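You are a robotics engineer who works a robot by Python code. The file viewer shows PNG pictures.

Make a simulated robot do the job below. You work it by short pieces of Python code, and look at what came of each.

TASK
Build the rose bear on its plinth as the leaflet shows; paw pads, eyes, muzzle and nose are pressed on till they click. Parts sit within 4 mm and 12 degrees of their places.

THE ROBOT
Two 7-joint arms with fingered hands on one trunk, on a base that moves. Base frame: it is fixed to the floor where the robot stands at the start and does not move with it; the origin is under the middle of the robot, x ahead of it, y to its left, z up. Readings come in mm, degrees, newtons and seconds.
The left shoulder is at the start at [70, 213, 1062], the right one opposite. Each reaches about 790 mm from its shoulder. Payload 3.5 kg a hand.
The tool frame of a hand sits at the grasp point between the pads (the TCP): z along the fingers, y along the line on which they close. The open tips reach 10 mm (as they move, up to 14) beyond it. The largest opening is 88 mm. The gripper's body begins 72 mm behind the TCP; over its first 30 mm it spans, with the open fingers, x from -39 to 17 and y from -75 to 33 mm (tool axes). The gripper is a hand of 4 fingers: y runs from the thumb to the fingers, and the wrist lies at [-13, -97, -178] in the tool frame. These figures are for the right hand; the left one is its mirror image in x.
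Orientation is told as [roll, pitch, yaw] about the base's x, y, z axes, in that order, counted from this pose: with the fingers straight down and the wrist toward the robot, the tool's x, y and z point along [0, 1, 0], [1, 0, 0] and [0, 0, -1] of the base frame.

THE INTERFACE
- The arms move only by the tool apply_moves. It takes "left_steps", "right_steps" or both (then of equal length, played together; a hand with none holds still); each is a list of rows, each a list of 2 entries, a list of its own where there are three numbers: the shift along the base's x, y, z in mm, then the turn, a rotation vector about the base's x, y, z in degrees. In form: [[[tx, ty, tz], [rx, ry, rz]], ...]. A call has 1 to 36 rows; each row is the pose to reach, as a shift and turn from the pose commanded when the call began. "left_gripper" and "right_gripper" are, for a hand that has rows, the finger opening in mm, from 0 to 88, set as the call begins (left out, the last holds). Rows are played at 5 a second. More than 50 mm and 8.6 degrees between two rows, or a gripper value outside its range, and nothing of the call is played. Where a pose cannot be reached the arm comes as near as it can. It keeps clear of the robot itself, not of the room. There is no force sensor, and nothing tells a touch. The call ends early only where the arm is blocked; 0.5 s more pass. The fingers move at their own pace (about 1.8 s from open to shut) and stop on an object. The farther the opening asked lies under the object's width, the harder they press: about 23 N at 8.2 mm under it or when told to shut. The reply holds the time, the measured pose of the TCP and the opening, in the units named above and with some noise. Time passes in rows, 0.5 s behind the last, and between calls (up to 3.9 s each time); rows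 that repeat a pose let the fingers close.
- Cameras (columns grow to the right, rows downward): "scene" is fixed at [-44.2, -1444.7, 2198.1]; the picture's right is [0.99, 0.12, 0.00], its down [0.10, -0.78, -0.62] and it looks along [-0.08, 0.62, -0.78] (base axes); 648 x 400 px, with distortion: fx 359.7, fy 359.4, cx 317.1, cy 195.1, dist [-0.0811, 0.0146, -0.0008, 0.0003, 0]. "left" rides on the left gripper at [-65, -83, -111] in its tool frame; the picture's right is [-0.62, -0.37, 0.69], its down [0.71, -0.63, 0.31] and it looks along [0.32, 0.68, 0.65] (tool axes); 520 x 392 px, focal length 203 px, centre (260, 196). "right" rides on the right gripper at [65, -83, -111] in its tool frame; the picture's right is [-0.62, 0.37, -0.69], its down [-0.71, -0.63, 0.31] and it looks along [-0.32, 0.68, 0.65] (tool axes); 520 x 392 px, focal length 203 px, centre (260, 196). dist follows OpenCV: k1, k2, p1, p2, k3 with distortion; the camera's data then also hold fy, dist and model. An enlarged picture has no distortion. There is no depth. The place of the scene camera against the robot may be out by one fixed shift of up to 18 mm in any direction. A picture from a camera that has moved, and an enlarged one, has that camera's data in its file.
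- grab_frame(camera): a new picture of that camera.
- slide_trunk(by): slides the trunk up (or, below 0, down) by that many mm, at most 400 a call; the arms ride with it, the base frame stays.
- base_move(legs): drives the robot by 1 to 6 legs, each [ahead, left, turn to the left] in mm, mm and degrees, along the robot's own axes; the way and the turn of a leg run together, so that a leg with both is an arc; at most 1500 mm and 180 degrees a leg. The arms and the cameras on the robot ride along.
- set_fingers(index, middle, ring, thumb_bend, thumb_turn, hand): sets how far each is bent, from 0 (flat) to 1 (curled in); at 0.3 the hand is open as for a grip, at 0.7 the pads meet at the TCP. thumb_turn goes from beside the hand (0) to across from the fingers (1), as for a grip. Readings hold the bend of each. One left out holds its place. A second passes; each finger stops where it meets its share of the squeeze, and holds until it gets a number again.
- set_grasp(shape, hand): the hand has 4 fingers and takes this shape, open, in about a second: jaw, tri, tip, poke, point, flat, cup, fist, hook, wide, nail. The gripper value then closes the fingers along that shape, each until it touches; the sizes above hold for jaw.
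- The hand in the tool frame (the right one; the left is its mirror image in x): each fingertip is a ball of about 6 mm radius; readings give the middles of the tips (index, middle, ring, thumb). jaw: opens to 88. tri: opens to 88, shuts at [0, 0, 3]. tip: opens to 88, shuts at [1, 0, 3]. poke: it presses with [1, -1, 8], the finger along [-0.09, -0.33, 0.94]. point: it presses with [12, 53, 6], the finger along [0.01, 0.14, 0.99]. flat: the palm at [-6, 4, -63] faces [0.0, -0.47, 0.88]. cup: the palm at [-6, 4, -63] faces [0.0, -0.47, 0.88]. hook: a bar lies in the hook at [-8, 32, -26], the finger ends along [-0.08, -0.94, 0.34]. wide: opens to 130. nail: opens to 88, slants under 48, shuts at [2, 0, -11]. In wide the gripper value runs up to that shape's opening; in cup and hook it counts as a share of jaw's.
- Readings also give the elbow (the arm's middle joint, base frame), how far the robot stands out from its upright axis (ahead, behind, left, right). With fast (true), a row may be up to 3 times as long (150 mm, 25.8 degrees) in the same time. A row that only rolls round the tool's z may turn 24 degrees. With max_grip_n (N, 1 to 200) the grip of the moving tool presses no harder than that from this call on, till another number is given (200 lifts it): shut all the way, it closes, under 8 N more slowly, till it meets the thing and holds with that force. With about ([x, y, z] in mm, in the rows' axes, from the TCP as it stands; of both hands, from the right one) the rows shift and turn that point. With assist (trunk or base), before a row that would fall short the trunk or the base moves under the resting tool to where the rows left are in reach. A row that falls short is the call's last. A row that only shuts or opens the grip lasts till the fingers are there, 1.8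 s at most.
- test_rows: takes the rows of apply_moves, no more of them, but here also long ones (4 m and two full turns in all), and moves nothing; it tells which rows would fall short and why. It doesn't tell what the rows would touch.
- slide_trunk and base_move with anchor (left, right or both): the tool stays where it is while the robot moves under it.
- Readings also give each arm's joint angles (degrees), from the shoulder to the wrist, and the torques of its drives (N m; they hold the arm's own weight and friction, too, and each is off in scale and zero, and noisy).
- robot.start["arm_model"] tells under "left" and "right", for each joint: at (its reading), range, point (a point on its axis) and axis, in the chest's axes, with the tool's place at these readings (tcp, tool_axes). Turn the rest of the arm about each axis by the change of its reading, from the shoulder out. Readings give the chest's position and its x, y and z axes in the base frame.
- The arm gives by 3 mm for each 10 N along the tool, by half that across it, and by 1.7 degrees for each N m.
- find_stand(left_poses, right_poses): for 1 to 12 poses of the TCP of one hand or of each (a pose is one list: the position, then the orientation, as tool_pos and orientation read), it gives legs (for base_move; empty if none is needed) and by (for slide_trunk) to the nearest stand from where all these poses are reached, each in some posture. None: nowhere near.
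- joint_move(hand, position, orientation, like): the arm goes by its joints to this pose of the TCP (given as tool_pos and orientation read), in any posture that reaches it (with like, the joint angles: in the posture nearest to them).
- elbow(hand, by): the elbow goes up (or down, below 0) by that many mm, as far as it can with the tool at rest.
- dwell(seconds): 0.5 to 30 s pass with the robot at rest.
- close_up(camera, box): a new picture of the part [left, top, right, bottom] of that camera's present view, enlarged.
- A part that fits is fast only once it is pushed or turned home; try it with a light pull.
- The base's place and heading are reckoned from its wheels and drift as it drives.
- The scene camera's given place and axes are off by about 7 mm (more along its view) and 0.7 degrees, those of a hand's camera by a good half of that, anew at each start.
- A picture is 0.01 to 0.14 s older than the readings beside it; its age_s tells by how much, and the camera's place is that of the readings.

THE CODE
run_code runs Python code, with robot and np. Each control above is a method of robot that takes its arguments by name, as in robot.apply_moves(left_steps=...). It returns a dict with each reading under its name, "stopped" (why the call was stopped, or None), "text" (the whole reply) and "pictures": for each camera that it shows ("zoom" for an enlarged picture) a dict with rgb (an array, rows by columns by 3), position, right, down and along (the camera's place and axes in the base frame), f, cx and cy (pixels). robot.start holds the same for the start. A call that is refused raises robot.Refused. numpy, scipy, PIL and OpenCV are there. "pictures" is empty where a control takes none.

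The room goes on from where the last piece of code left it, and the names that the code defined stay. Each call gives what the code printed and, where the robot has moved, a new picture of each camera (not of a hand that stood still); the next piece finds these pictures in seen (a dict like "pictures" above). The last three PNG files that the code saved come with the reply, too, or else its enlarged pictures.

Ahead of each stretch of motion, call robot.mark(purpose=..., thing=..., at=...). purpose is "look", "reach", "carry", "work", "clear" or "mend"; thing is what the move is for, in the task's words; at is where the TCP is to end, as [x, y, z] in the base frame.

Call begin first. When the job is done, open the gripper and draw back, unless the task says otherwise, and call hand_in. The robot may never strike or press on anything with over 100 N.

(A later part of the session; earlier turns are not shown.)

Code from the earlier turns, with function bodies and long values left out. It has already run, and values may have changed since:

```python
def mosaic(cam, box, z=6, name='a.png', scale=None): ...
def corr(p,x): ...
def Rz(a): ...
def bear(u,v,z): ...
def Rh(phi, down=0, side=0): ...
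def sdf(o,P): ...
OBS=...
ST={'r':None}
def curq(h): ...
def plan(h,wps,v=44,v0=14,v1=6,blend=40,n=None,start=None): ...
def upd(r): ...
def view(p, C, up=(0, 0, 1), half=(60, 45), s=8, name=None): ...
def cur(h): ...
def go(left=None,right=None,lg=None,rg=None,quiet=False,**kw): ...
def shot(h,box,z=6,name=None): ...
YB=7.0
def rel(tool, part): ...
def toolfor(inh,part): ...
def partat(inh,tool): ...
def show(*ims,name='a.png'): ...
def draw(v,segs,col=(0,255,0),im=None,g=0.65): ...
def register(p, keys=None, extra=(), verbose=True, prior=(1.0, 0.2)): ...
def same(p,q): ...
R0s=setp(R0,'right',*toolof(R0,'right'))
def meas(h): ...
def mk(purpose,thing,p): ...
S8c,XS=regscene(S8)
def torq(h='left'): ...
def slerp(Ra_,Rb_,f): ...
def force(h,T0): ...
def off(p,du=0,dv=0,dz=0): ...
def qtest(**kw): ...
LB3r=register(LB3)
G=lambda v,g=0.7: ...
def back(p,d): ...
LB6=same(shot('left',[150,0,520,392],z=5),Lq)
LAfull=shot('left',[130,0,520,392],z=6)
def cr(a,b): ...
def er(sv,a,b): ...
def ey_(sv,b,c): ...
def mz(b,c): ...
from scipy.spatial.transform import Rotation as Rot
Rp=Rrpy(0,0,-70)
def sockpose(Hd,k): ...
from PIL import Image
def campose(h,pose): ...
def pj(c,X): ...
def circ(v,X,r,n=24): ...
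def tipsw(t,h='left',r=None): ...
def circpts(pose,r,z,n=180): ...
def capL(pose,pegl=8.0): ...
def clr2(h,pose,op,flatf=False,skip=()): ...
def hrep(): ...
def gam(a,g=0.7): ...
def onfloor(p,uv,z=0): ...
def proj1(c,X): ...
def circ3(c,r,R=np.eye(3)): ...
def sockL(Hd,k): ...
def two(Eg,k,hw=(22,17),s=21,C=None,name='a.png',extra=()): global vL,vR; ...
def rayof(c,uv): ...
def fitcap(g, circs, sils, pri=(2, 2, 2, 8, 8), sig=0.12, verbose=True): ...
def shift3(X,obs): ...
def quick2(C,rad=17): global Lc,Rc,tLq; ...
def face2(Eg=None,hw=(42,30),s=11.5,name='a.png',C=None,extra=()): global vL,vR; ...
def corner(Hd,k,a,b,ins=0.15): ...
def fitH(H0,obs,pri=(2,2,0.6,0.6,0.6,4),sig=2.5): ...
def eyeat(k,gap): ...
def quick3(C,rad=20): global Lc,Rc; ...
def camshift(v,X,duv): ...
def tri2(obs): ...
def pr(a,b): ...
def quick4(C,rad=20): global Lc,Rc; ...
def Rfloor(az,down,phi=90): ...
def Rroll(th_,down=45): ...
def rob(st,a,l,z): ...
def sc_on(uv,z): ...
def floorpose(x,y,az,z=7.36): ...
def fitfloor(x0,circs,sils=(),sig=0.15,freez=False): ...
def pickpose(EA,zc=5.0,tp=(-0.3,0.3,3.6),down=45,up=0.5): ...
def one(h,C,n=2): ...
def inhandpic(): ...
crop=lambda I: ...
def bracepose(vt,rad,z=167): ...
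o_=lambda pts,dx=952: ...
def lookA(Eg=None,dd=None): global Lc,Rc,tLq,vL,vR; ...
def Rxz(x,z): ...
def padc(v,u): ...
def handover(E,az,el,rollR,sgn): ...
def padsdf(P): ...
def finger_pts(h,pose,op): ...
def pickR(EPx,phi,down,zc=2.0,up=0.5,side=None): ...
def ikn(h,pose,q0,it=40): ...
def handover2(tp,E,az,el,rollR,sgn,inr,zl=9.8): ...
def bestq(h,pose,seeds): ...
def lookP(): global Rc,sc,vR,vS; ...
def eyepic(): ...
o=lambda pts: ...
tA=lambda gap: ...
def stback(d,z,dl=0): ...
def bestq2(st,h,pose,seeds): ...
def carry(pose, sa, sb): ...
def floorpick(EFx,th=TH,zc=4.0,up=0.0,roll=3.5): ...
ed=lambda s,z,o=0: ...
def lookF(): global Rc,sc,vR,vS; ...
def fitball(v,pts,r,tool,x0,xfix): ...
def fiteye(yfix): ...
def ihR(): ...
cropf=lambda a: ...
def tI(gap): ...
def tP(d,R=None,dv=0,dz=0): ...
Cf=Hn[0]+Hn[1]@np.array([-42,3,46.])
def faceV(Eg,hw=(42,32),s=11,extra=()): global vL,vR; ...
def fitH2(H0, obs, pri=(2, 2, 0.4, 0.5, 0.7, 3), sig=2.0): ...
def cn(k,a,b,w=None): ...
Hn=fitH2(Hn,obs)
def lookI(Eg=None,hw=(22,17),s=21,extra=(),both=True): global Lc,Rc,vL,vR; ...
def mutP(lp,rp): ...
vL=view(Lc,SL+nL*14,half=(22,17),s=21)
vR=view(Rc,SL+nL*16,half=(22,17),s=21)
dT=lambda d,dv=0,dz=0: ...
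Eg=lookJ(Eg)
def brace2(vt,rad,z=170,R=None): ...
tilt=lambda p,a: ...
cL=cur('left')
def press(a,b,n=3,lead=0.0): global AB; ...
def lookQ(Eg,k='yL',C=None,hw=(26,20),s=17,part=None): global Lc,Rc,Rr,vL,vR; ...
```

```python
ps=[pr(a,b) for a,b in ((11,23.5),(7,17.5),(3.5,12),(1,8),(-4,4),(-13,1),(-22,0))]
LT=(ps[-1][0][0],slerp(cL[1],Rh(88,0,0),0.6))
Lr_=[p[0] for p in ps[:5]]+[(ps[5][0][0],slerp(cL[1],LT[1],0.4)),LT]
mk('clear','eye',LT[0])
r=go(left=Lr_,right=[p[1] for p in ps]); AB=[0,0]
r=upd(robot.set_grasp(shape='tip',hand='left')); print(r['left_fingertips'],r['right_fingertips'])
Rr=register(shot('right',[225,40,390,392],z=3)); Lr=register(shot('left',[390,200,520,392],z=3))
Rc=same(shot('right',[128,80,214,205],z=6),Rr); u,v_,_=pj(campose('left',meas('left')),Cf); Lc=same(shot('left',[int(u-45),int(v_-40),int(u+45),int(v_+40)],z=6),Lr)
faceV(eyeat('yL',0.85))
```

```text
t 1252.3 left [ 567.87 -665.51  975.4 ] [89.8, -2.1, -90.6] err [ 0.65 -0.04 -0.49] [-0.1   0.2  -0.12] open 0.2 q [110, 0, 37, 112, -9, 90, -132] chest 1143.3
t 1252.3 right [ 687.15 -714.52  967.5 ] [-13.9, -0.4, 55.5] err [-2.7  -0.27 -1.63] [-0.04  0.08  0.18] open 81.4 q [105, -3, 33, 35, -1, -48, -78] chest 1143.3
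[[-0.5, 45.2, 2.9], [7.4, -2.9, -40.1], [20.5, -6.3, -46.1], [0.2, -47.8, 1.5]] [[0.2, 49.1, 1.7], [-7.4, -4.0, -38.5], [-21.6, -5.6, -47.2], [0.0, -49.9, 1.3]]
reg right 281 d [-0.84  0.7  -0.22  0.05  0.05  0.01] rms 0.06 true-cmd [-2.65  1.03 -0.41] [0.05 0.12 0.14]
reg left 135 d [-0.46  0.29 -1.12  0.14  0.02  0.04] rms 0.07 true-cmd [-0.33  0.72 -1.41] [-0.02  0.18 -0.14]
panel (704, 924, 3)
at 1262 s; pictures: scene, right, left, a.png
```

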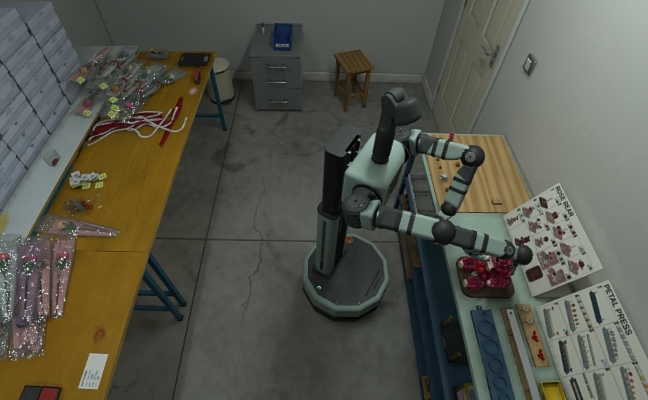

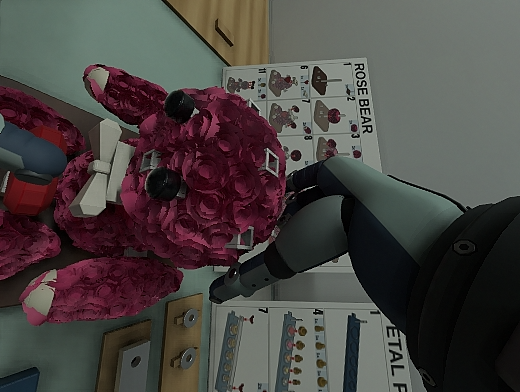

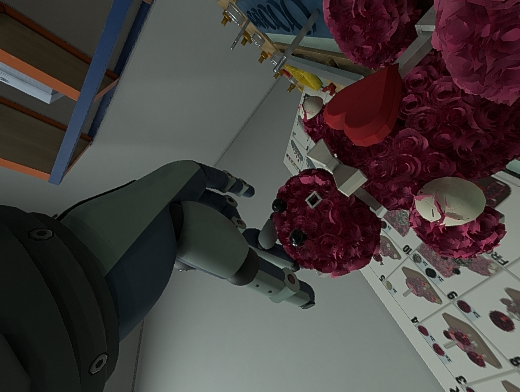

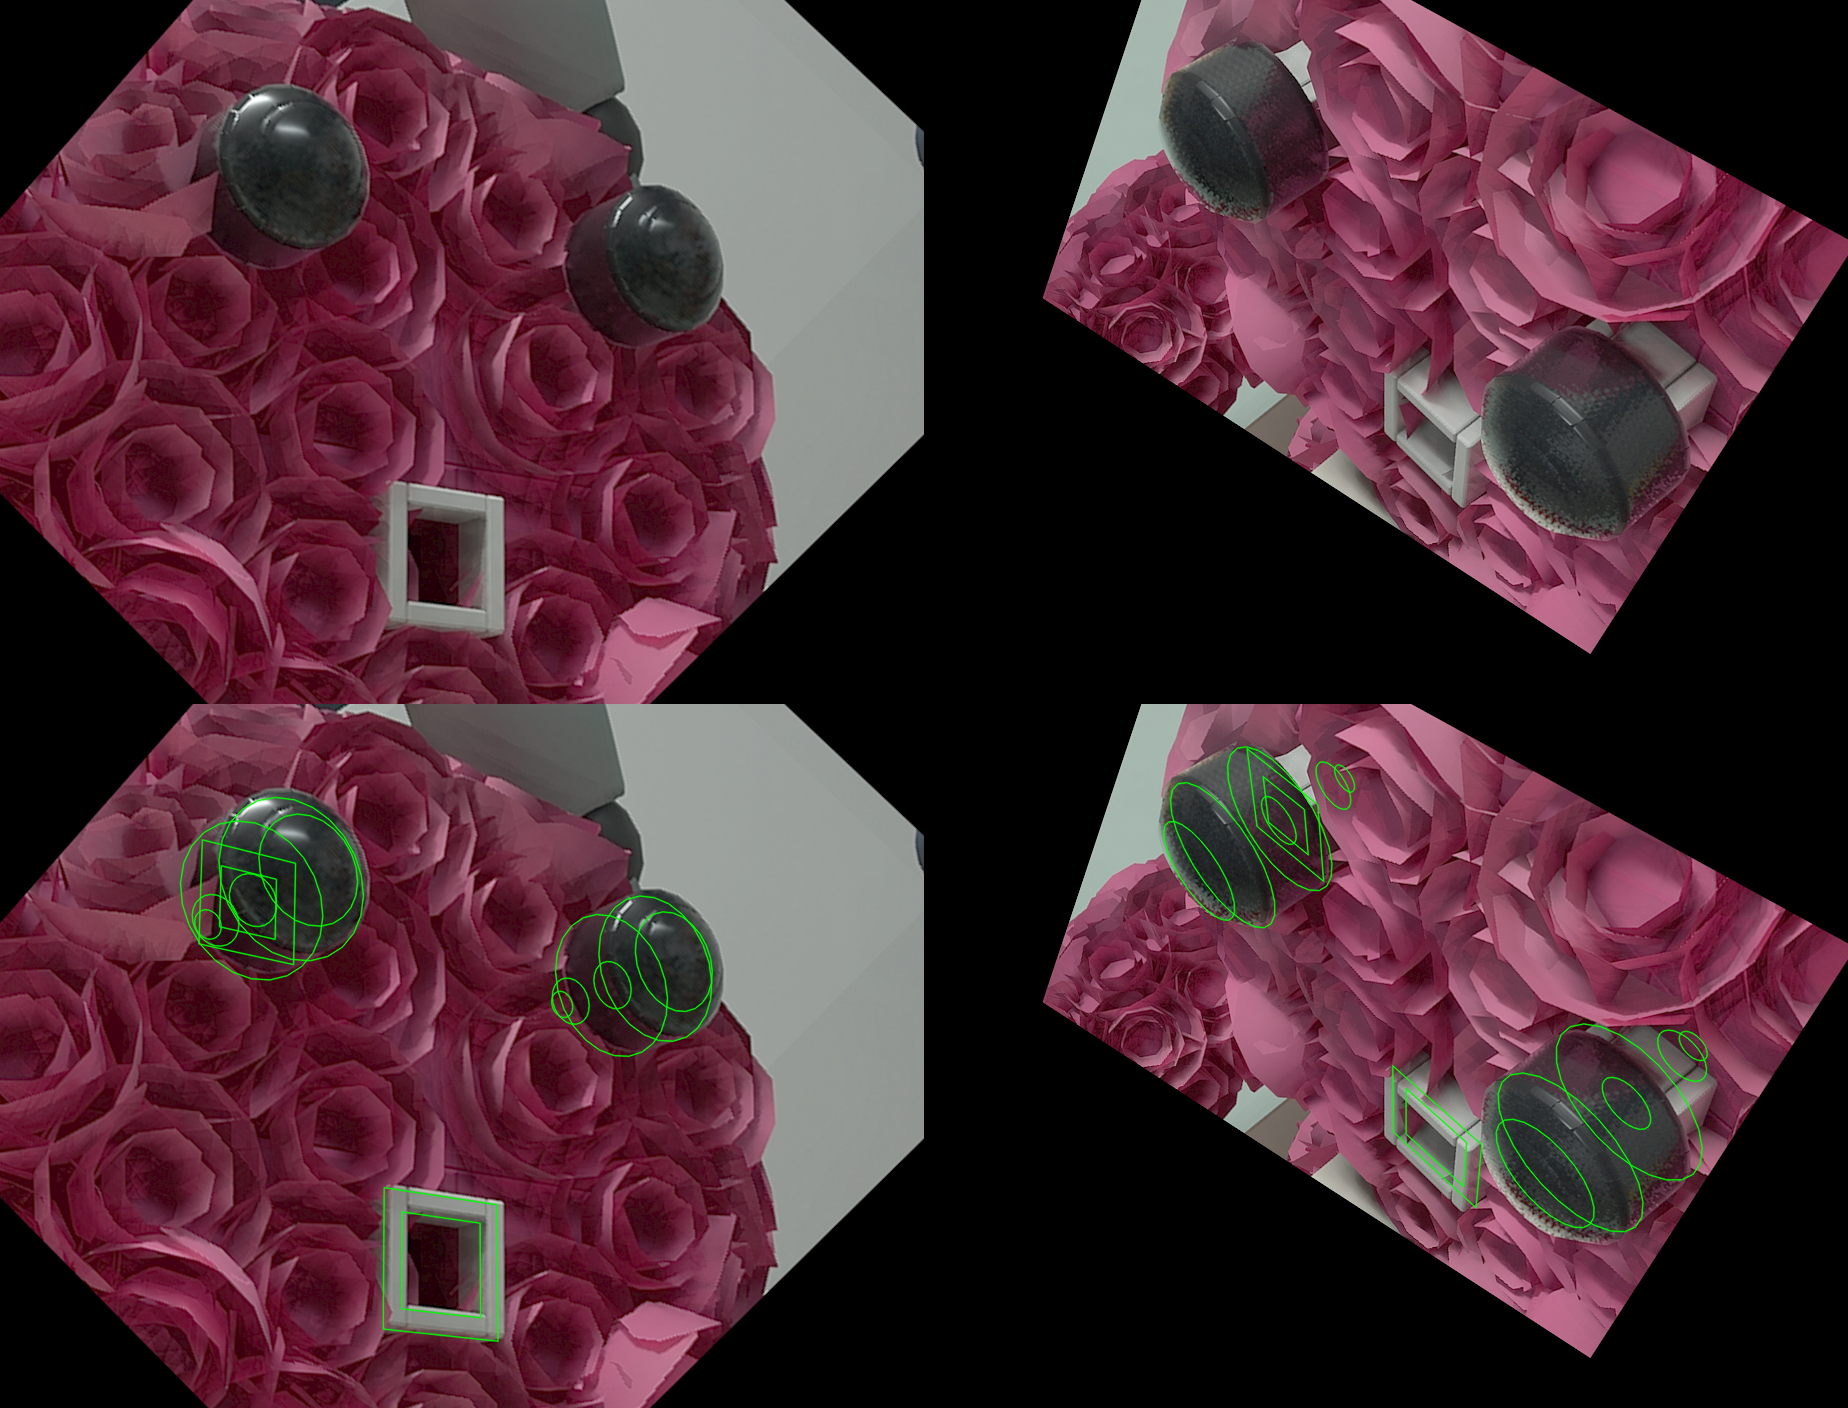

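```python
def eyept(k): E_=eyeat(k,0.85); return E_[0]+E_[1][:,2]*5
obs=[(vL,cn('m',1,1),(390,481)),(vL,cn('m',-1,1),(503,497)),(vL,cn('m',-1,-1),(504,632)),(vL,cn('m',1,-1),(389,623)),
     (vR,cn('m',1,1),(461,368)),(vR,cn('m',-1,-1),(539,505)),(vR,cn('m',1,-1),(461,432)),
     (vL,eyept('yL'),proj1(vL,eyept('yL'))+(6,-8)),(vL,eyept('yR'),proj1(vL,eyept('yR'))+(10,-7)),
     (vR,eyept('yL'),proj1(vR,eyept('yL'))+(-5,-4)),(vR,eyept('yR'),proj1(vR,eyept('yR'))+(-13,6))]
Hn=fitH2(Hn,obs); hrep(); SL,nL=sockpose(Hn,'yL')
EA_=eyeat('yL',0.85); dL_=Lr['tool'][0]-Lr['fused'][0]
Rq=Rh(88,0,Rot.from_matrix(Rz(YB).T@Hn[1]).as_euler('xyz',degrees=True)[2]+1)
tq=(EA_[0]-Rq@np.array([0.1,-0.4,9.9])-dL_,Rq)
mk('reach','eye (light pull to check the click)',tq[0])
r=go(left=plan('left',[back(tq,20),back(tq,9)],n=7)+plan('left',[tq],start=back(tq,9),v=4,v0=4,v1=2),lg=23,max_grip_n=15)
def lookT(Eg,k='yL',part=None,C=None,hw=(26,20),s=17):
    global Rc,Lc,vR,vL
    S_,nn=sockpose(Hn,k); C=S_+nn*8 if C is None else C
    Rc=same(one('right',C,n=1),Rr); Lc=one('left',C,n=1); Lc['position']=Lc['position']+dL_; Lc['tool']=(Lc['tool'][0]+dL_,Lc['tool'][1])
    vR=view(Rc,C,up=tuple(Hn[1][:,1]),half=hw,s=s); vL=view(Lc,C,half=hw,s=s); tl=tipsw(Lc['tool'],'left')
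    seg=(part or capL)(Eg)+sockL(Hn,k); f=lambda v:seg+circ(v,tl[0],5.7)+circ(v,tl[3],7.2)
    Image.fromarray(np.vstack([np.hstack([G(vL,0.5),G(vR,0.55)]),np.hstack([draw(vL,f(vL),g=0.5),draw(vR,f(vR),g=0.55)])])).save('a.png'); print('part in tool',np.round(rel(Lc['tool'],Eg)[0],2))
lookT(EA_)
```

```text
[-1.37 -0.37 -0.01  0.24  0.36 -1.02] [-1 -3  1 -1  1  0  0 -3 -1 -3  3  4  0 -1 -3  2 -2  1 -1  4  0  2]
head [ -2.89  -0.73 119.18] [-0.36 -0.05 -3.8 ]
t 1265.4 left [ 599.59 -666.45  975.2 ] [90.1, -2.1, -88.5] err [-0.74  0.02  0.1 ] [-0.1  -0.1  -0.01] open 24.4 q [108, 2, 37, 107, -8, 85, -132] chest 1143.3
part in tool [ 0.15  0.08 10.35]
at 1265 s; pictures: scene, left, a.png
```

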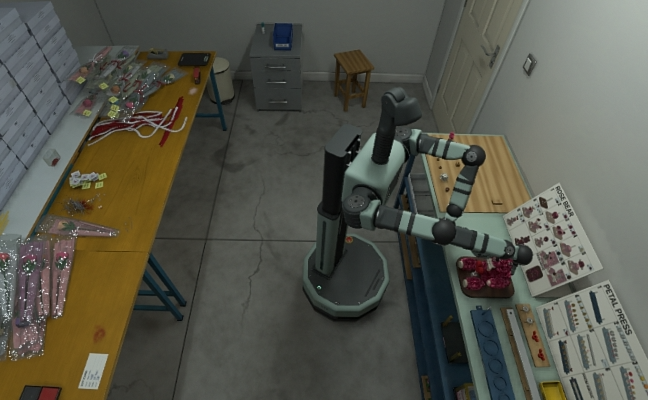

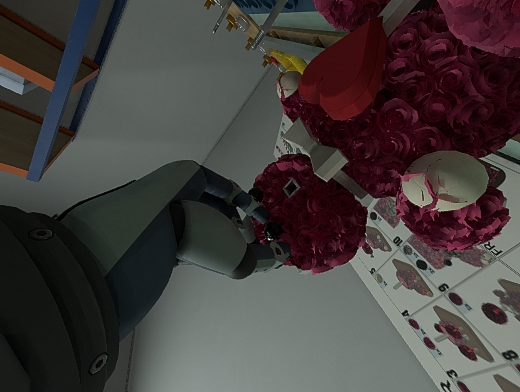

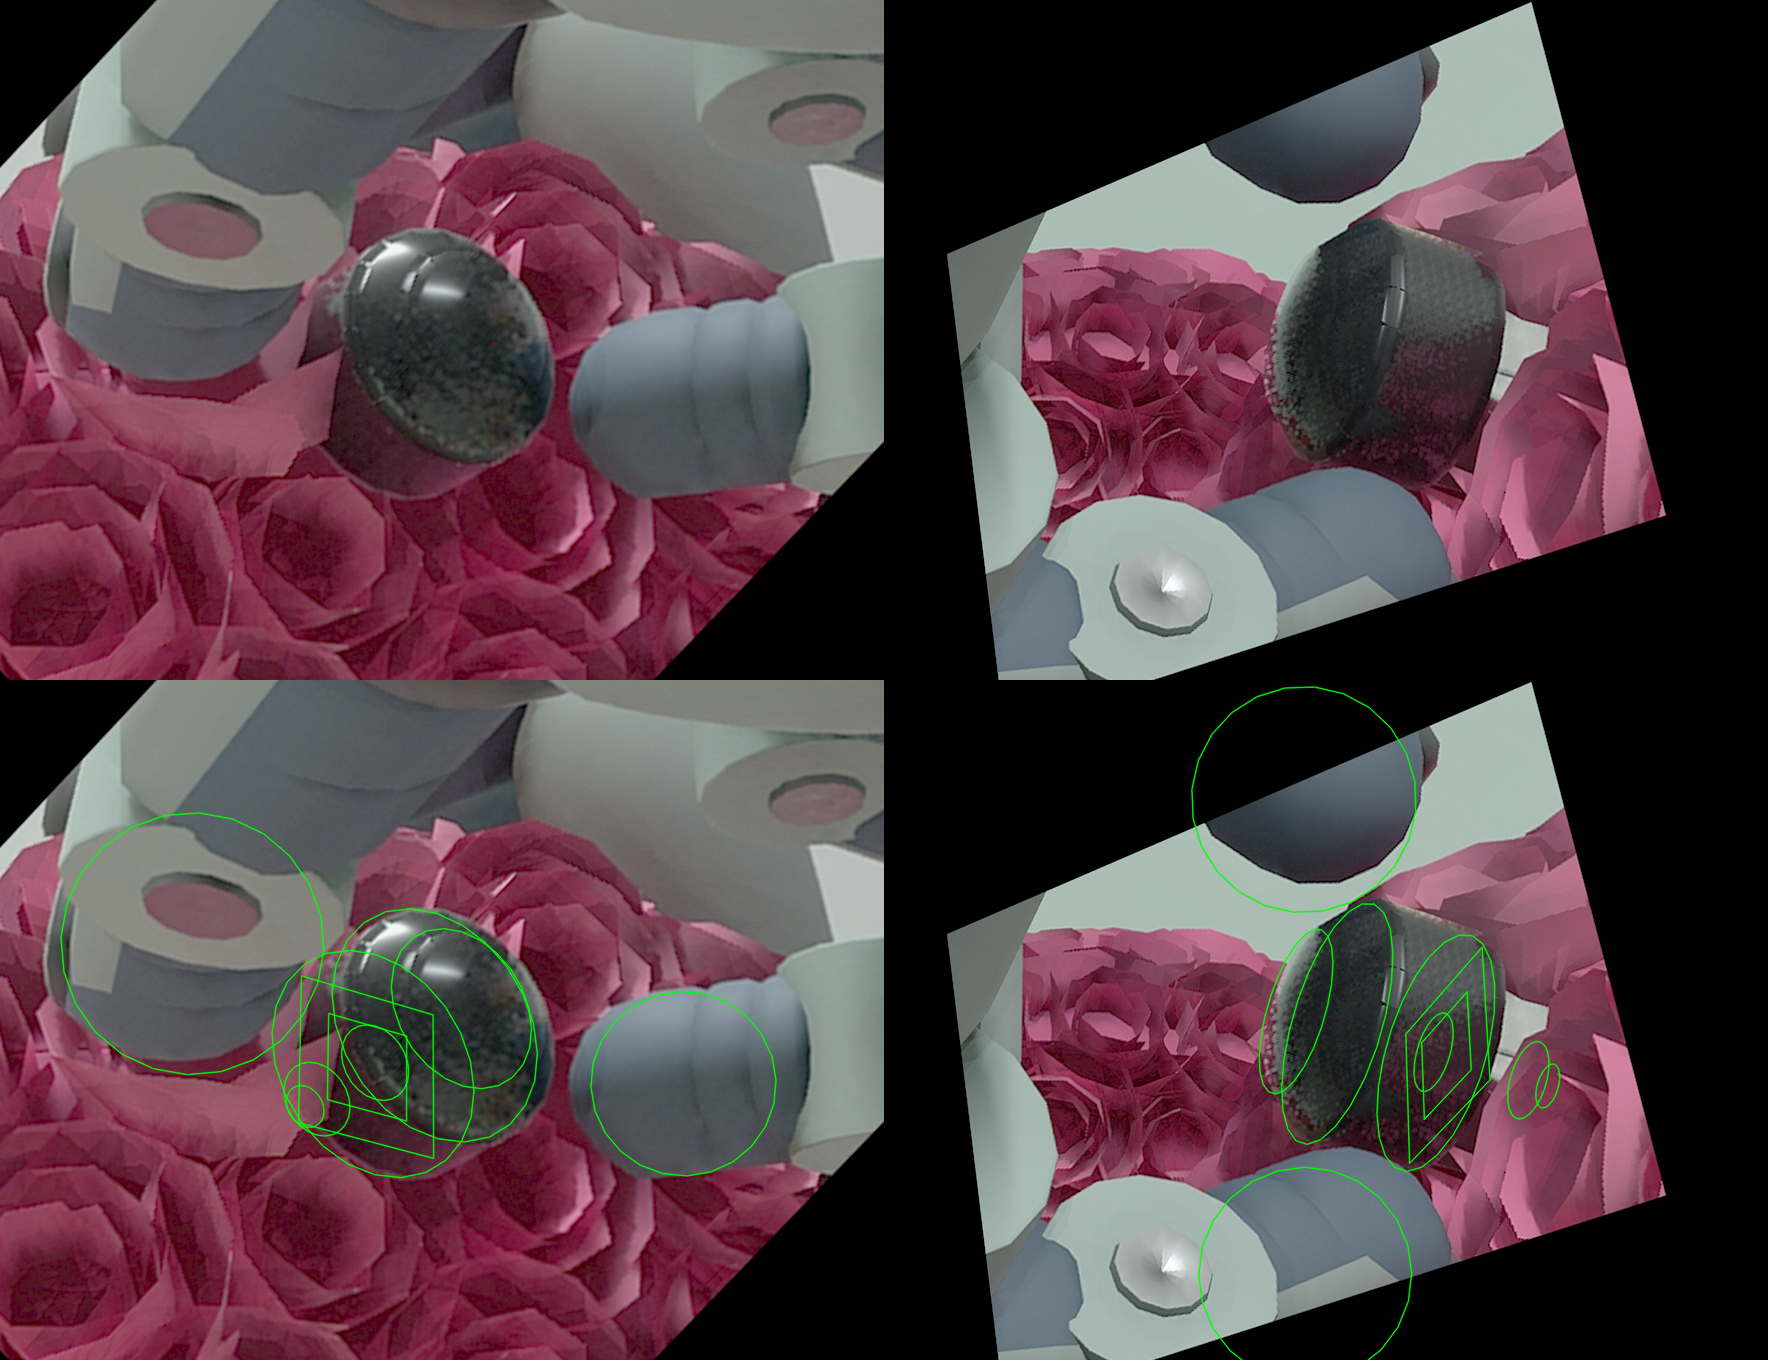

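```python
c=cur('left'); c=(c[0]-Hn[1][:,1]*1.0-Hn[1][:,2]*0.7,c[1])
r=go(left=[c,c],lg=0,max_grip_n=3); r=go(left=[c]) if ST['r']['left_opening']>14 else r
Ra_=same(one('right',SL+nL*8,n=1),Rr); T0L=torq('left'); print(ST['r']['left_fingertips'])
mk('work','eye (light pull to check the click)',c[0]+nL*4)
r=go(left=[(c[0]+nL*d,c[1]) for d in (1.3,2.6,3.8)]); print(force('left',T0L),ST['r']['left_fingertips'])
Rb_=same(one('right',SL+nL*8,n=1),Rr)
va=view(Ra_,SL+nL*8,up=tuple(Hn[1][:,1]),half=(24,20),s=19); vb=view(Rb_,SL+nL*8,up=tuple(Hn[1][:,1]),half=(24,20),s=19)
show(G(va,0.55),G(vb,0.55))
```

```text
t 1266.9 left [ 600.59 -666.23  974.8 ] [90.1, -2.1, -88.5] err [0.23 1.24 0.39] [-0.1  -0.1  -0.01] open 9.2 q [108, 2, 37, 106, -8, 85, -132] chest 1143.3
[[-1.0, 12.2, 4.3], [8.3, -3.4, -43.9], [22.0, -6.4, -49.6], [0.0, -12.0, 3.6]]
t 1268.0 left [ 596.7 -666.7  974.7] [90.1, -2.1, -88.5] err [0.13 0.87 0.29] [-0.1  -0.1  -0.01] open 10.5 q [108, 2, 38, 107, -8, 86, -132] chest 1143.3
[-1.2 -0.5 -0.1] [[-1.2, 10.0, 2.5], [8.3, -3.4, -43.9], [20.6, -4.6, -49.5], [0.2, -10.7, 2.2]]
at 1268 s; pictures: scene, left, a.png
```

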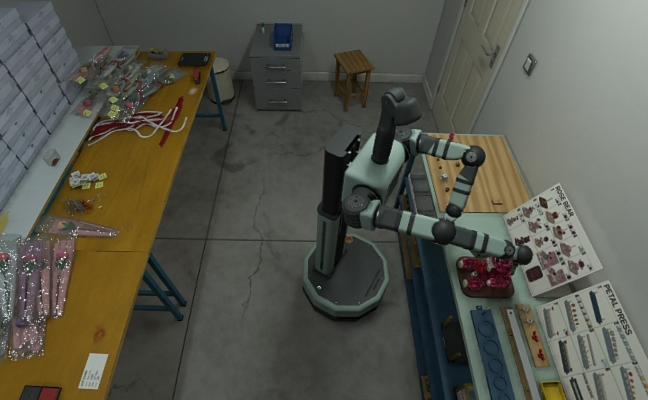

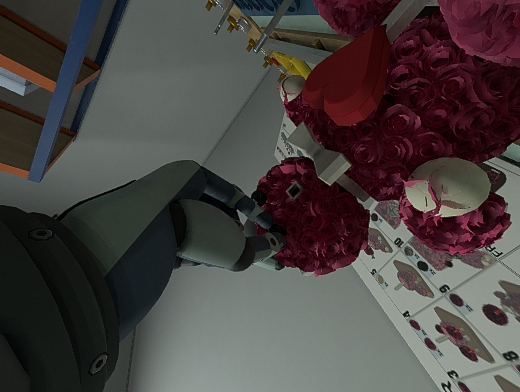

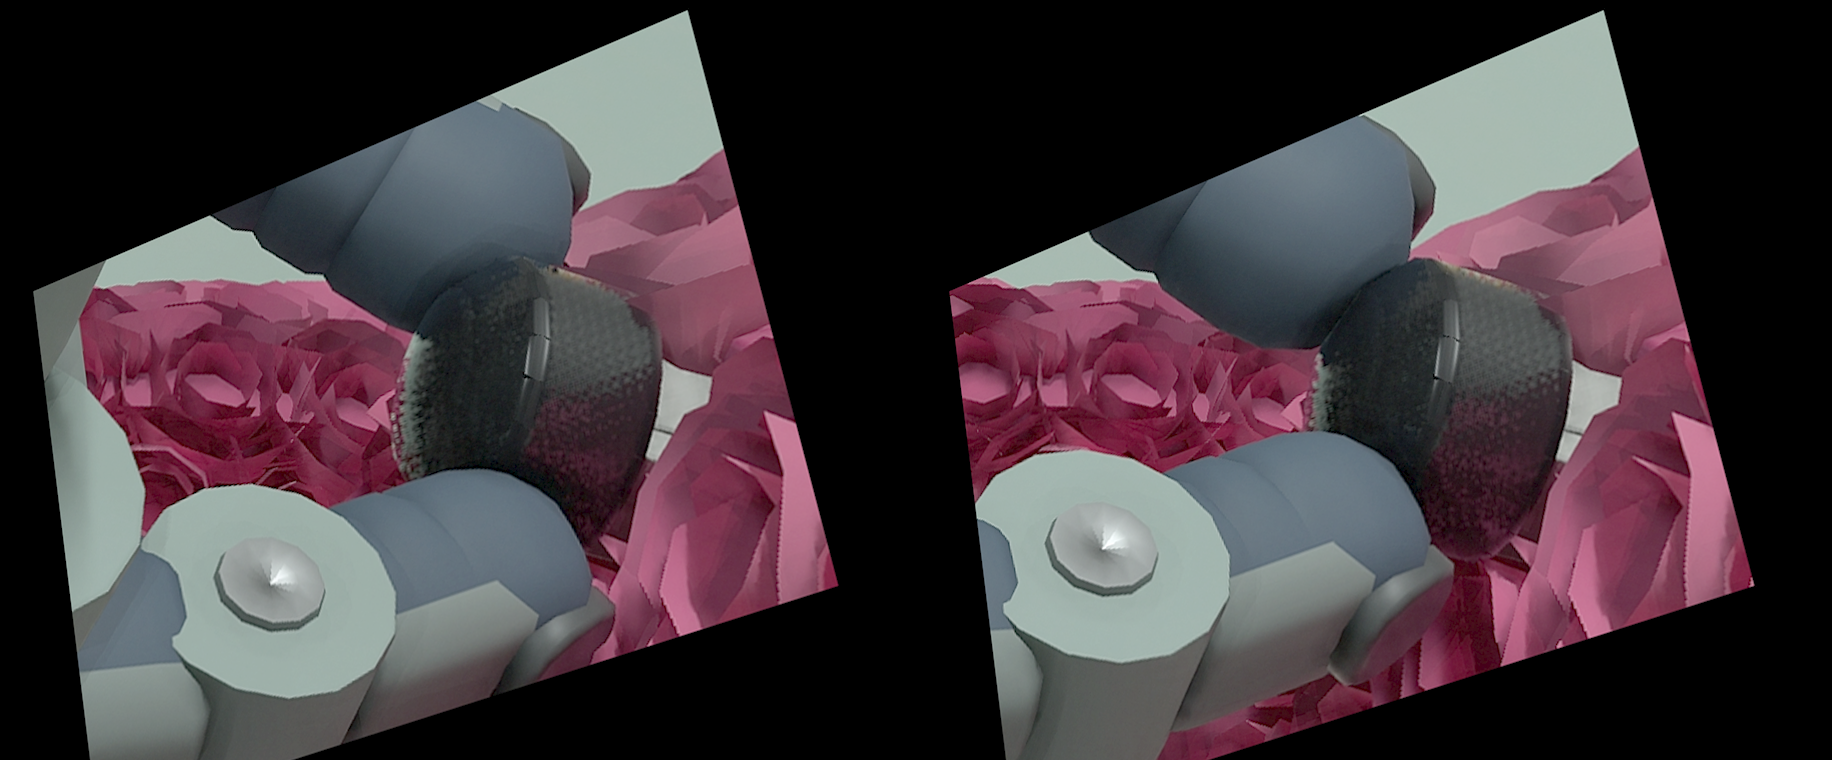

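```python
sc=corr(mosaic('scene',[410,125,490,200],z=6,name=None),XS)
v=view(sc,np.array([505,-175,805.]),half=(70,70),s=6)
L9=shot('left',[370,215,520,392],z=4)
print(mz if 'mz' in globals() else None, OBS['muzzle'],OBS['nose'],Rp,er,cr,ey_)
show(G(v),gam(np.rot90(L9['rgb'],-1).copy(),0.6))
```

```text
<function mz at 0x7f300c086b60> ('cyl', (505, -145), 22, 785.5, 818) ('cyl', (510, -226), 10, 785.5, 811) [[ 0.94  0.34  0.  ]
 [ 0.34 -0.94  0.  ]
 [ 0.    0.   -1.  ]] <function er at 0x7f300c0854e0> <function cr at 0x7f300c086f20> <function ey_ at 0x7f300c086fc0>
at 1268 s; pictures: a.png
```

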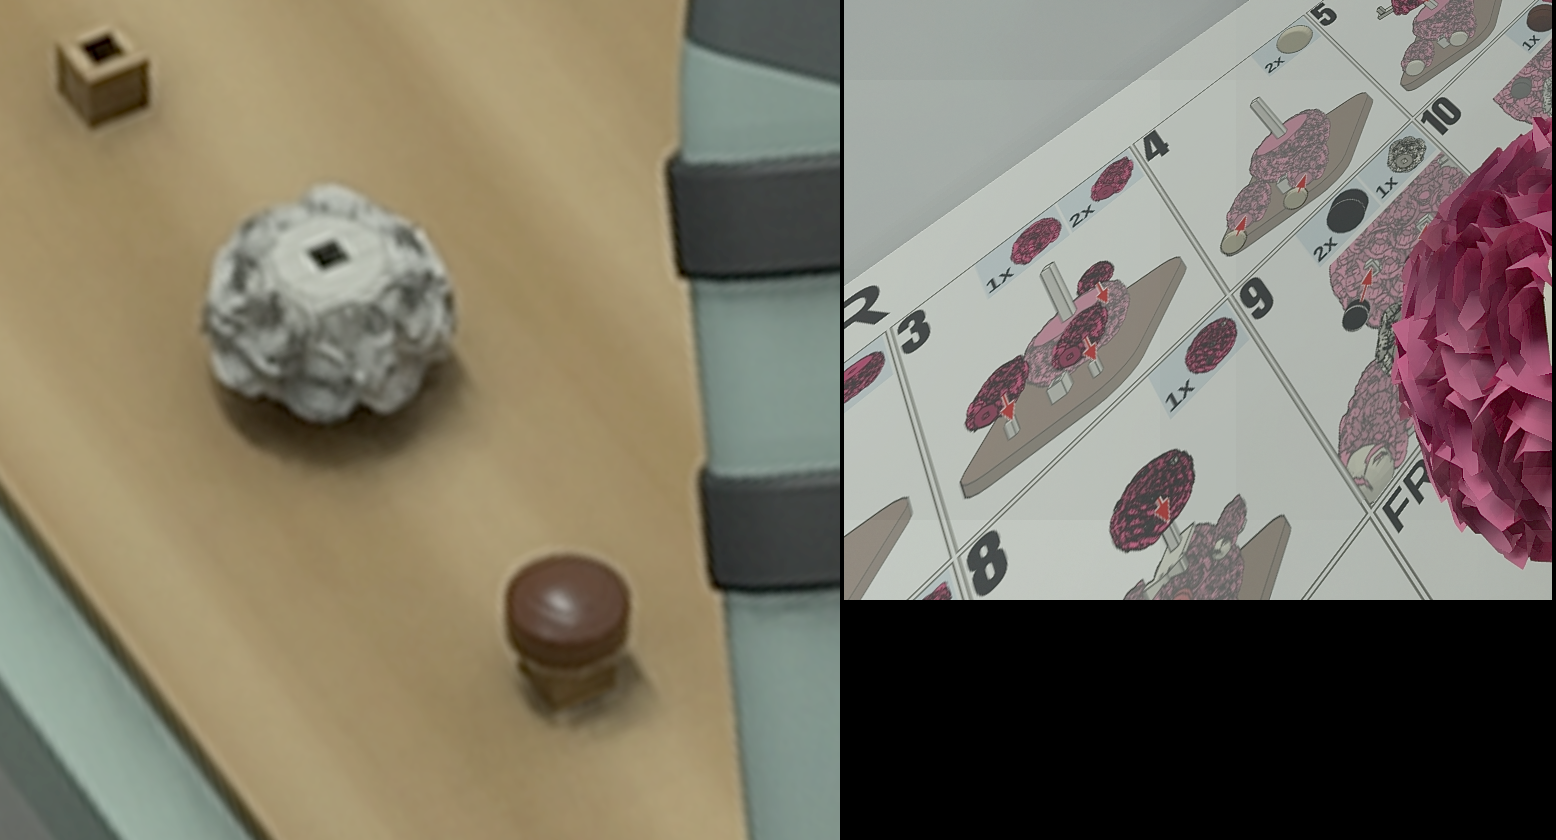

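```python
def allpics():
    out=[]
    for k,v_ in list(globals().items()):
        L=[v_] if isinstance(v_,dict) else (list(v_) if isinstance(v_,(list,tuple)) else [])
        for i,p in enumerate(L):
            if isinstance(p,dict) and 'rgb' in p and 'position' in p and 'f' in p and 'along' in p: out.append((k+('' if isinstance(v_,dict) else '[%d]'%i),p))
    return out
def bestviews(X,n=8):
    o=[]
    for k,p in allpics():
        z=(X-p['position'])@p['along']
        if z<30: continue
        u,v_=proj1(p,X); h,w=p['rgb'].shape[:2]
        if 20<u<w-20 and 20<v_<h-20 and p['rgb'][int(v_),int(u)].sum()>0:
            d=X-p['position']; o.append((round(p['f']/z,1),k,round(float(np.degrees(np.arcsin(-d[2]/np.linalg.norm(d))))),round(float(np.degrees(np.arctan2(d[1],d[0])))),p))
    return sorted(o,key=lambda x:-x[0])[:n]
XM=np.array([505,-145,808.]); bv=bestviews(XM,14); print([b[:4] for b in bv])
ims=[G(view(b[4],XM,half=(32,32),s=6),0.6) for b in bv[:10]]
Image.fromarray(np.vstack([np.hstack(ims[:5]),np.hstack((ims[5:]+[ims[0]*0]*5)[:5])])).save('a.png')
```

```text
[(np.float64(10.8), 'VM[0]', 75, -65), (np.float64(10.8), 'VM[1]', 27, -93), (np.float64(10.8), 'VM[2]', 48, 43), (np.float64(6.2), 'LB3', 74, -66), (np.float64(6.2), 'LB3r', 75, -65), (np.float64(5.9), 'v', 45, 68), (np.float64(5.8), 'LAfull', 27, -93), (np.float64(5.4), 'LB6', 35, -77), (np.float64(4.5), 'LB5', 42, -69), (np.float64(3.9), 'R0', 49, 44), (np.float64(3.9), 'RT0', 49, 44), (np.float64(3.8), 'R0s', 48, 43), (np.float64(3.8), 'R0m_', 48, 43), (np.float64(1.5), 'R_h0', 12, 88)]
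at 1268 s; pictures: a.png
```

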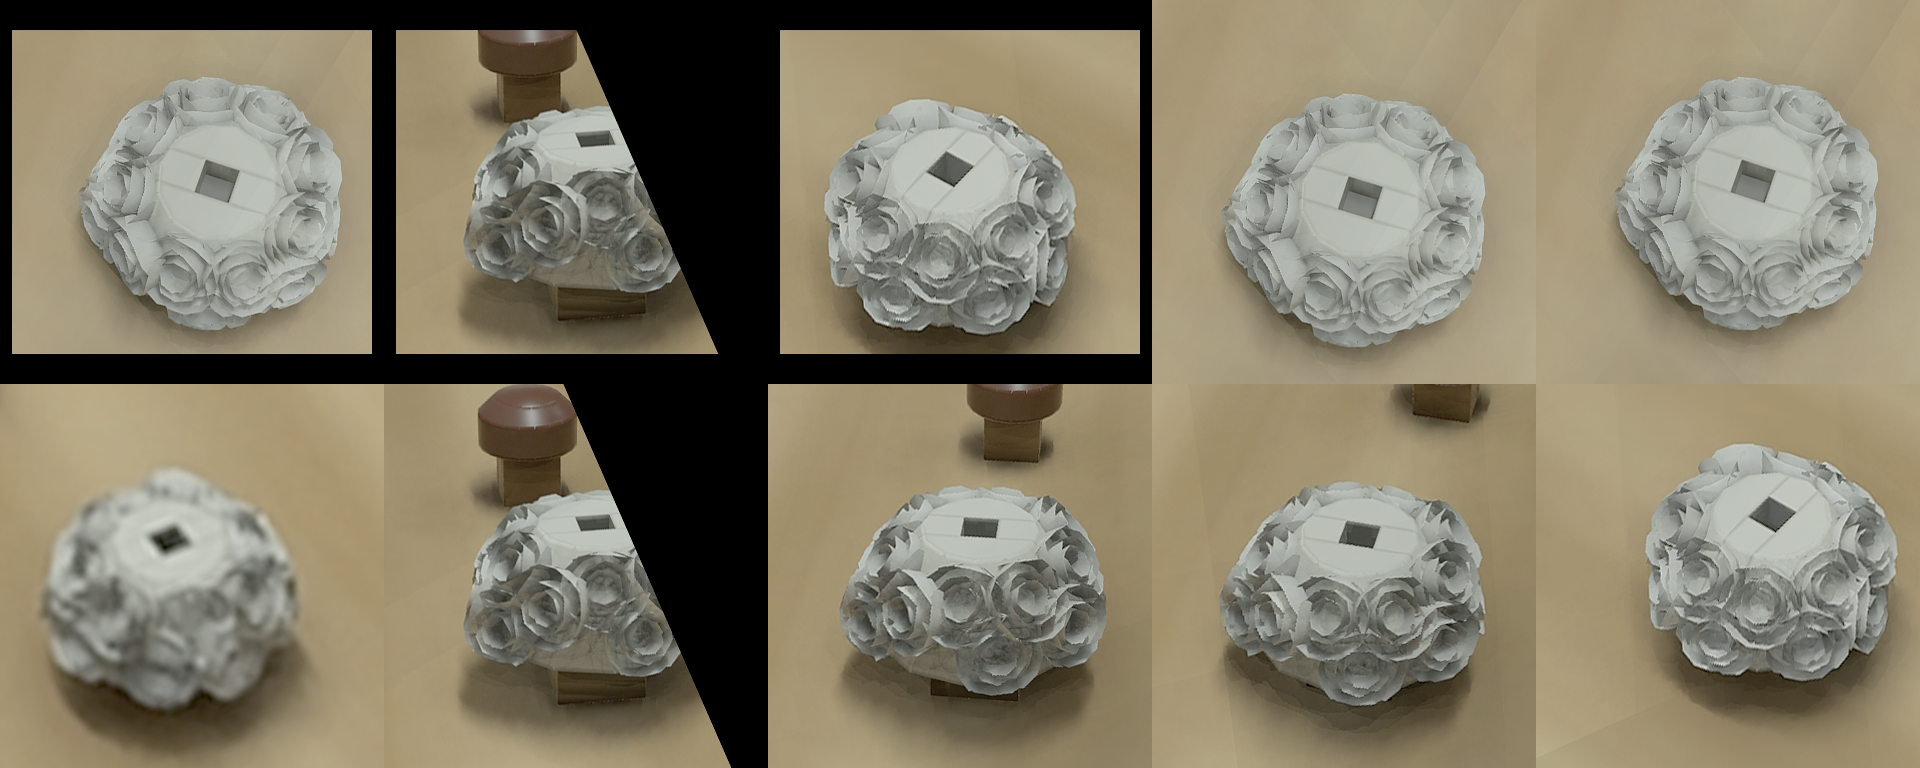

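```python
Sm,nm=sockpose(Hn,'m'); yawH=Rot.from_matrix(Rz(YB).T@Hn[1]).as_euler('xyz',degrees=True)[2]
M0=(np.array([505,-145,800.5]),Rz(8))
Rm=Rfloor(8,90,90); PKm=(M0[0]+[0,0,2.5+3],Rm); HOVm=back(PKm,48)
INM=rel(PKm,M0); print(INM)
def mpose(gap): 
    S_,n=sockpose(Hn,'m'); return (S_+n*gap,np.column_stack([Hn[1][:,2],Hn[1][:,1],-Hn[1][:,0]]))
tM=lambda gap: toolfor(INM,mpose(gap)); print(np.round(tM(20)[1],2),np.round(Rh(90,0,yawH),2))
c=cur('left')
wL=[back(c,14),(bear(-85,70,185),Rh(82,12)),(np.array([620,-310,925.]),Rh(80,62)),(HOVm[0]+[12,-25,22],slerp(Rh(80,62),Rm,0.8)),HOVm]
pa=plan('left',wL,v0=6); print(len(pa),[clr2('left',p,30,skip=('eye1',)) for p in pa]); print(qtest(left=pa+plan('left',[PKm],start=HOVm)))
def partclr(t,inh,r=21.5,h=17.5,pl=12):
    c_,R=partat(inh,t); P=np.vstack([circ3(c_+R[:,2]*z,rr_,R)[::12] for z,rr_ in ((0,r),(h*0.5,r*0.92),(h,r*0.55),(-pl,4))])
    return min((round(float(sdf(v,P).min()),1),k) for k,v in OBS.items() if k not in ('muzzle','eye1'))
tE=tM(24)
wM=[back(PKm,30),(np.array([620,-310,925.]),Rh(80,62)),(bear(-100,70,165),Rh(84,12)),off(back(tE,16),0,14,4),tE]
pb=plan('left',wM,start=PKm,v0=6,v1=4); print(len(pb),[clr2('left',p,37,skip=('eye1','muzzle')) for p in pb]); print([partclr(p,INM) for p in pb])
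print(bestq('left',tM(0),[curq('left')]), clr2('left',tM(0),37))
```

```text
(array([-0. , -0. ,  5.5]), array([[ 1.,  0.,  0.],
       [ 0., -1.,  0.],
       [ 0., -0., -1.]]))
[[-0.    0.03  1.  ]
 [ 0.01 -1.    0.03]
 [ 1.    0.01  0.  ]] [[-0.    0.03  1.  ]
 [ 0.   -1.    0.03]
 [ 1.    0.    0.  ]]
19 [(5.5, 'head'), (15.8, 'head'), (27.3, 'head'), (42.4, 'head'), (58.6, 'head'), (71.7, 'armL'), (81.4, 'pad1'), (92.8, 'pad1'), (107.8, 'pad1'), (123.9, 'pad1'), (134.1, 'board'), (125.6, 'board'), (111.8, 'crown'), (85.8, 'crown'), (68.3, 'muzzle'), (49.3, 'muzzle'), (37.5, 'muzzle'), (30.0, 'muzzle'), (26.5, 'muzzle')]
(True, 'test: every row is in reach')
20 [(16.7, 'board'), (32.0, 'board'), (36.3, 'nose'), (46.1, 'nose'), (64.6, 'crown'), (90.7, 'crown'), (116.9, 'board'), (128.6, 'board'), (129.4, 'pad1'), (111.3, 'pad1'), (94.1, 'pad1'), (81.0, 'pad1'), (67.6, 'pad1'), (51.8, 'armL'), (53.0, 'bow'), (43.0, 'bow'), (33.1, 'bow'), (23.9, 'bow'), (17.6, 'bow'), (15.5, 'bow')]
[(8.7, 'board'), (24.0, 'board'), (42.5, 'board'), (45.5, 'nose'), (62.1, 'nose'), (89.7, 'nose'), (110.2, 'board'), (122.6, 'board'), (129.5, 'board'), (124.8, 'pad1'), (106.9, 'pad1'), (90.0, 'pad1'), (73.9, 'armL'), (52.5, 'armL'), (45.1, 'armL'), (42.2, 'bow'), (28.0, 'bow'), (17.7, 'bow'), (10.1, 'bow'), (7.3, 'bow')]
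(np.float64(19.766687524793856), array([ 104.06,   -3.23,   36.99,   97.5 ,    6.54,   81.06, -118.25])) (-2.3, 'head')
at 1268 s; pictures: scene
```

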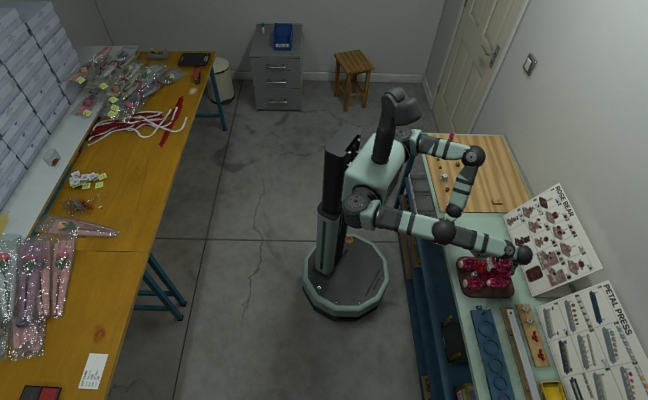

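```python
mk('reach','muzzle',PKm[0])
r=go(left=pa,lg=30,max_grip_n=30)
r=upd(robot.set_grasp(shape='tri',hand='left')); print(r['left_fingertips'])
Lr=register(shot('left',[0,0,520,392],z=2))
Lc=same(one('left',M0[0]+[0,0,10]),Lr)
def mzL(pose,pl=12):
    out=[]
    for r_,z in [(18.5,0),(10,17.5)]:
        P=circpts(pose,r_,z,32); out+=[(P[i],P[(i+1)%len(P)]) for i in range(32)]
    c=[pose[0]+pose[1]@np.array([a*2.87,b*2.87,17.5]) for a,b in((1,1),(1,-1),(-1,-1),(-1,1))]; out+=[(c[i],c[(i+1)%4]) for i in range(4)]
    if pl:
        for z in (0,-pl): P=circpts(pose,3.95,z,16); out+=[(P[i],P[i+1]) for i in range(16)]
    return out
vL=view(Lc,M0[0]+[0,0,8],half=(32,28),s=14); show(G(vL),draw(vL,mzL(M0,0)))
```

```text
t 1272.3 left [ 504.   -144.65  853.4 ] [0.3, -0.1, -82.9] err [-1.    0.35 -0.6 ] [-0.06 -0.31  0.11] open 31.2 q [108, 108, 70, 103, 70, -26, -150] chest 1141.9
[[-7.9, 48.3, 3.8], [7.7, 44.9, 4.0], [21.1, -6.1, -47.3], [0.3, -50.0, 1.2]]
reg left 34 d [-0.37 -0.16 -0.12 -0.01  0.02 -0.16] rms 0.08 true-cmd [-0.03  0.14 -0.3 ] [-0.06 -0.09 -0.08]
at 1273 s; pictures: scene, left, a.png
```

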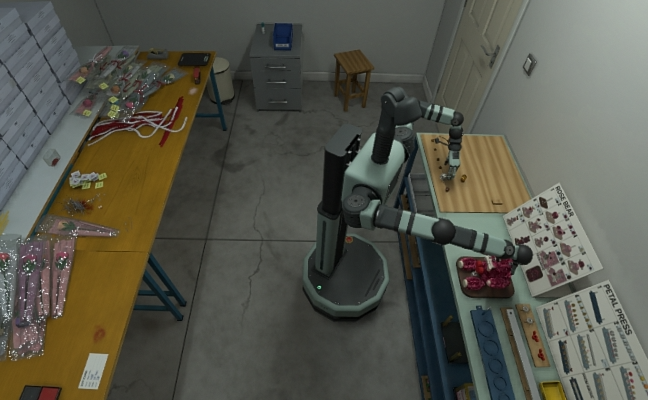

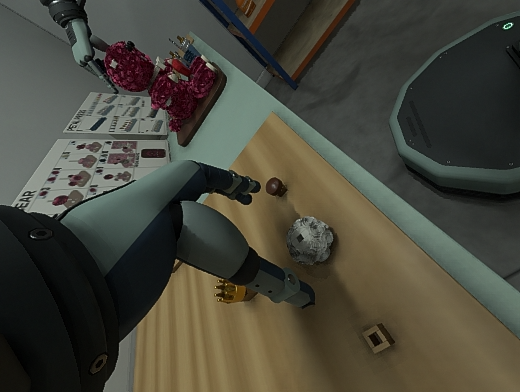

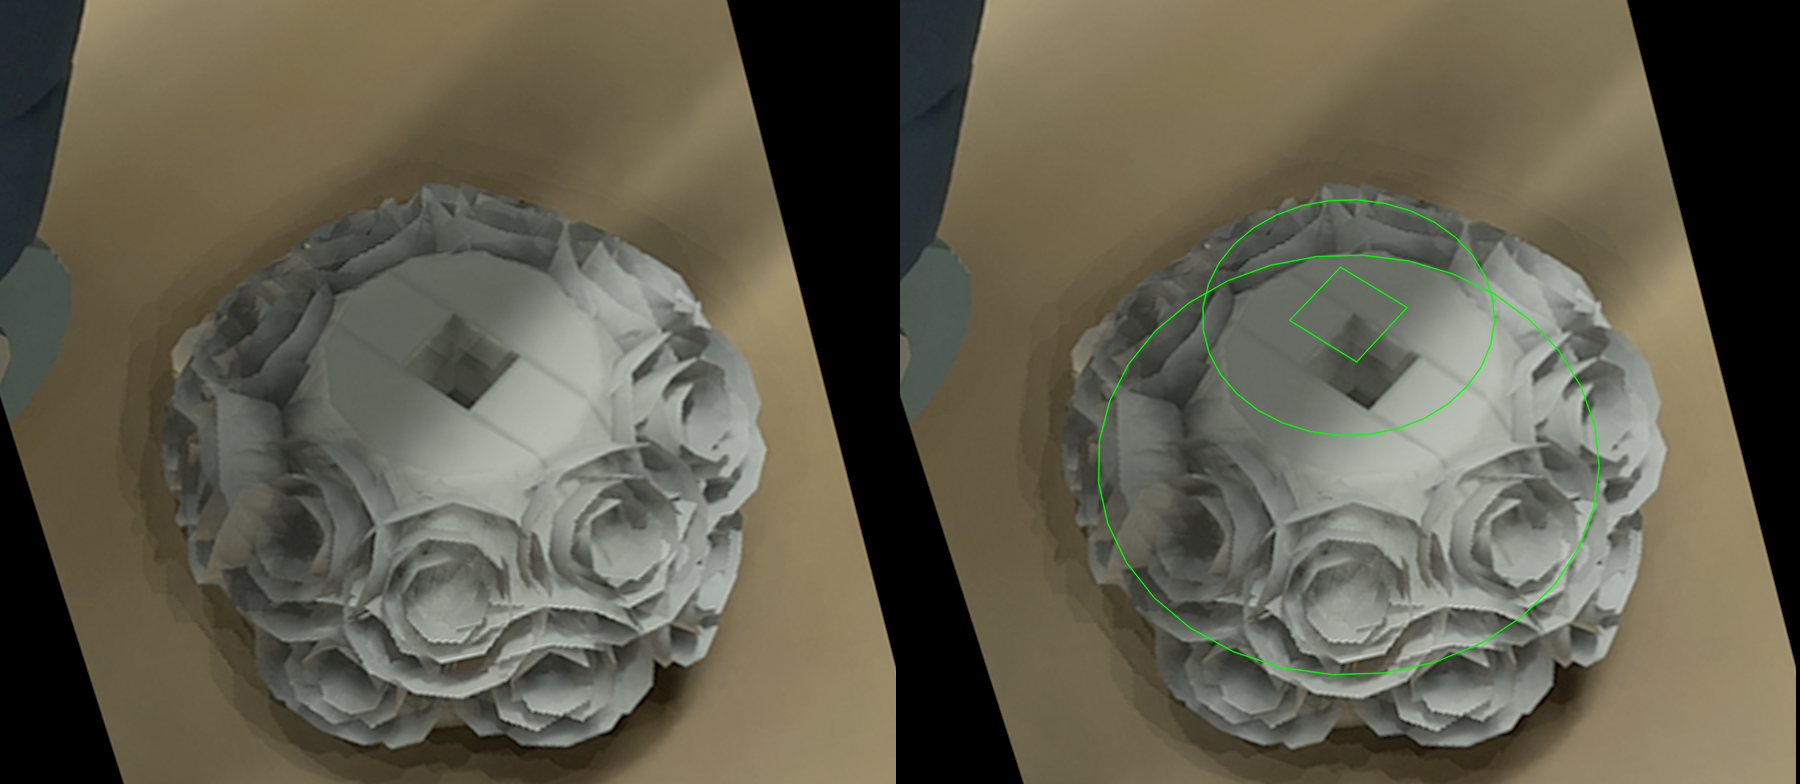

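```python
vs=[view(p,M0[0]+[0,0,8],half=(30,26),s=10) for p in (LB3r,LAfull,R0s,LB6)]
Image.fromarray(np.vstack([np.hstack([draw(v,mzL(M0,0)) for v in vs[:2]]),np.hstack([draw(v,mzL(M0,0)) for v in vs[2:]])])).save('a.png'); print(vs[0]['rgb'].shape,[np.round(v['position']) for v in vs+[vL]])
```

```text
(520, 600, 3) [array([ 475.,  -82., 1067.]), array([517., 108., 936.]), array([ 276., -359., 1158.]), array([463.,  36., 937.]), array([428., -69., 966.])]
at 1273 s; pictures: a.png
```

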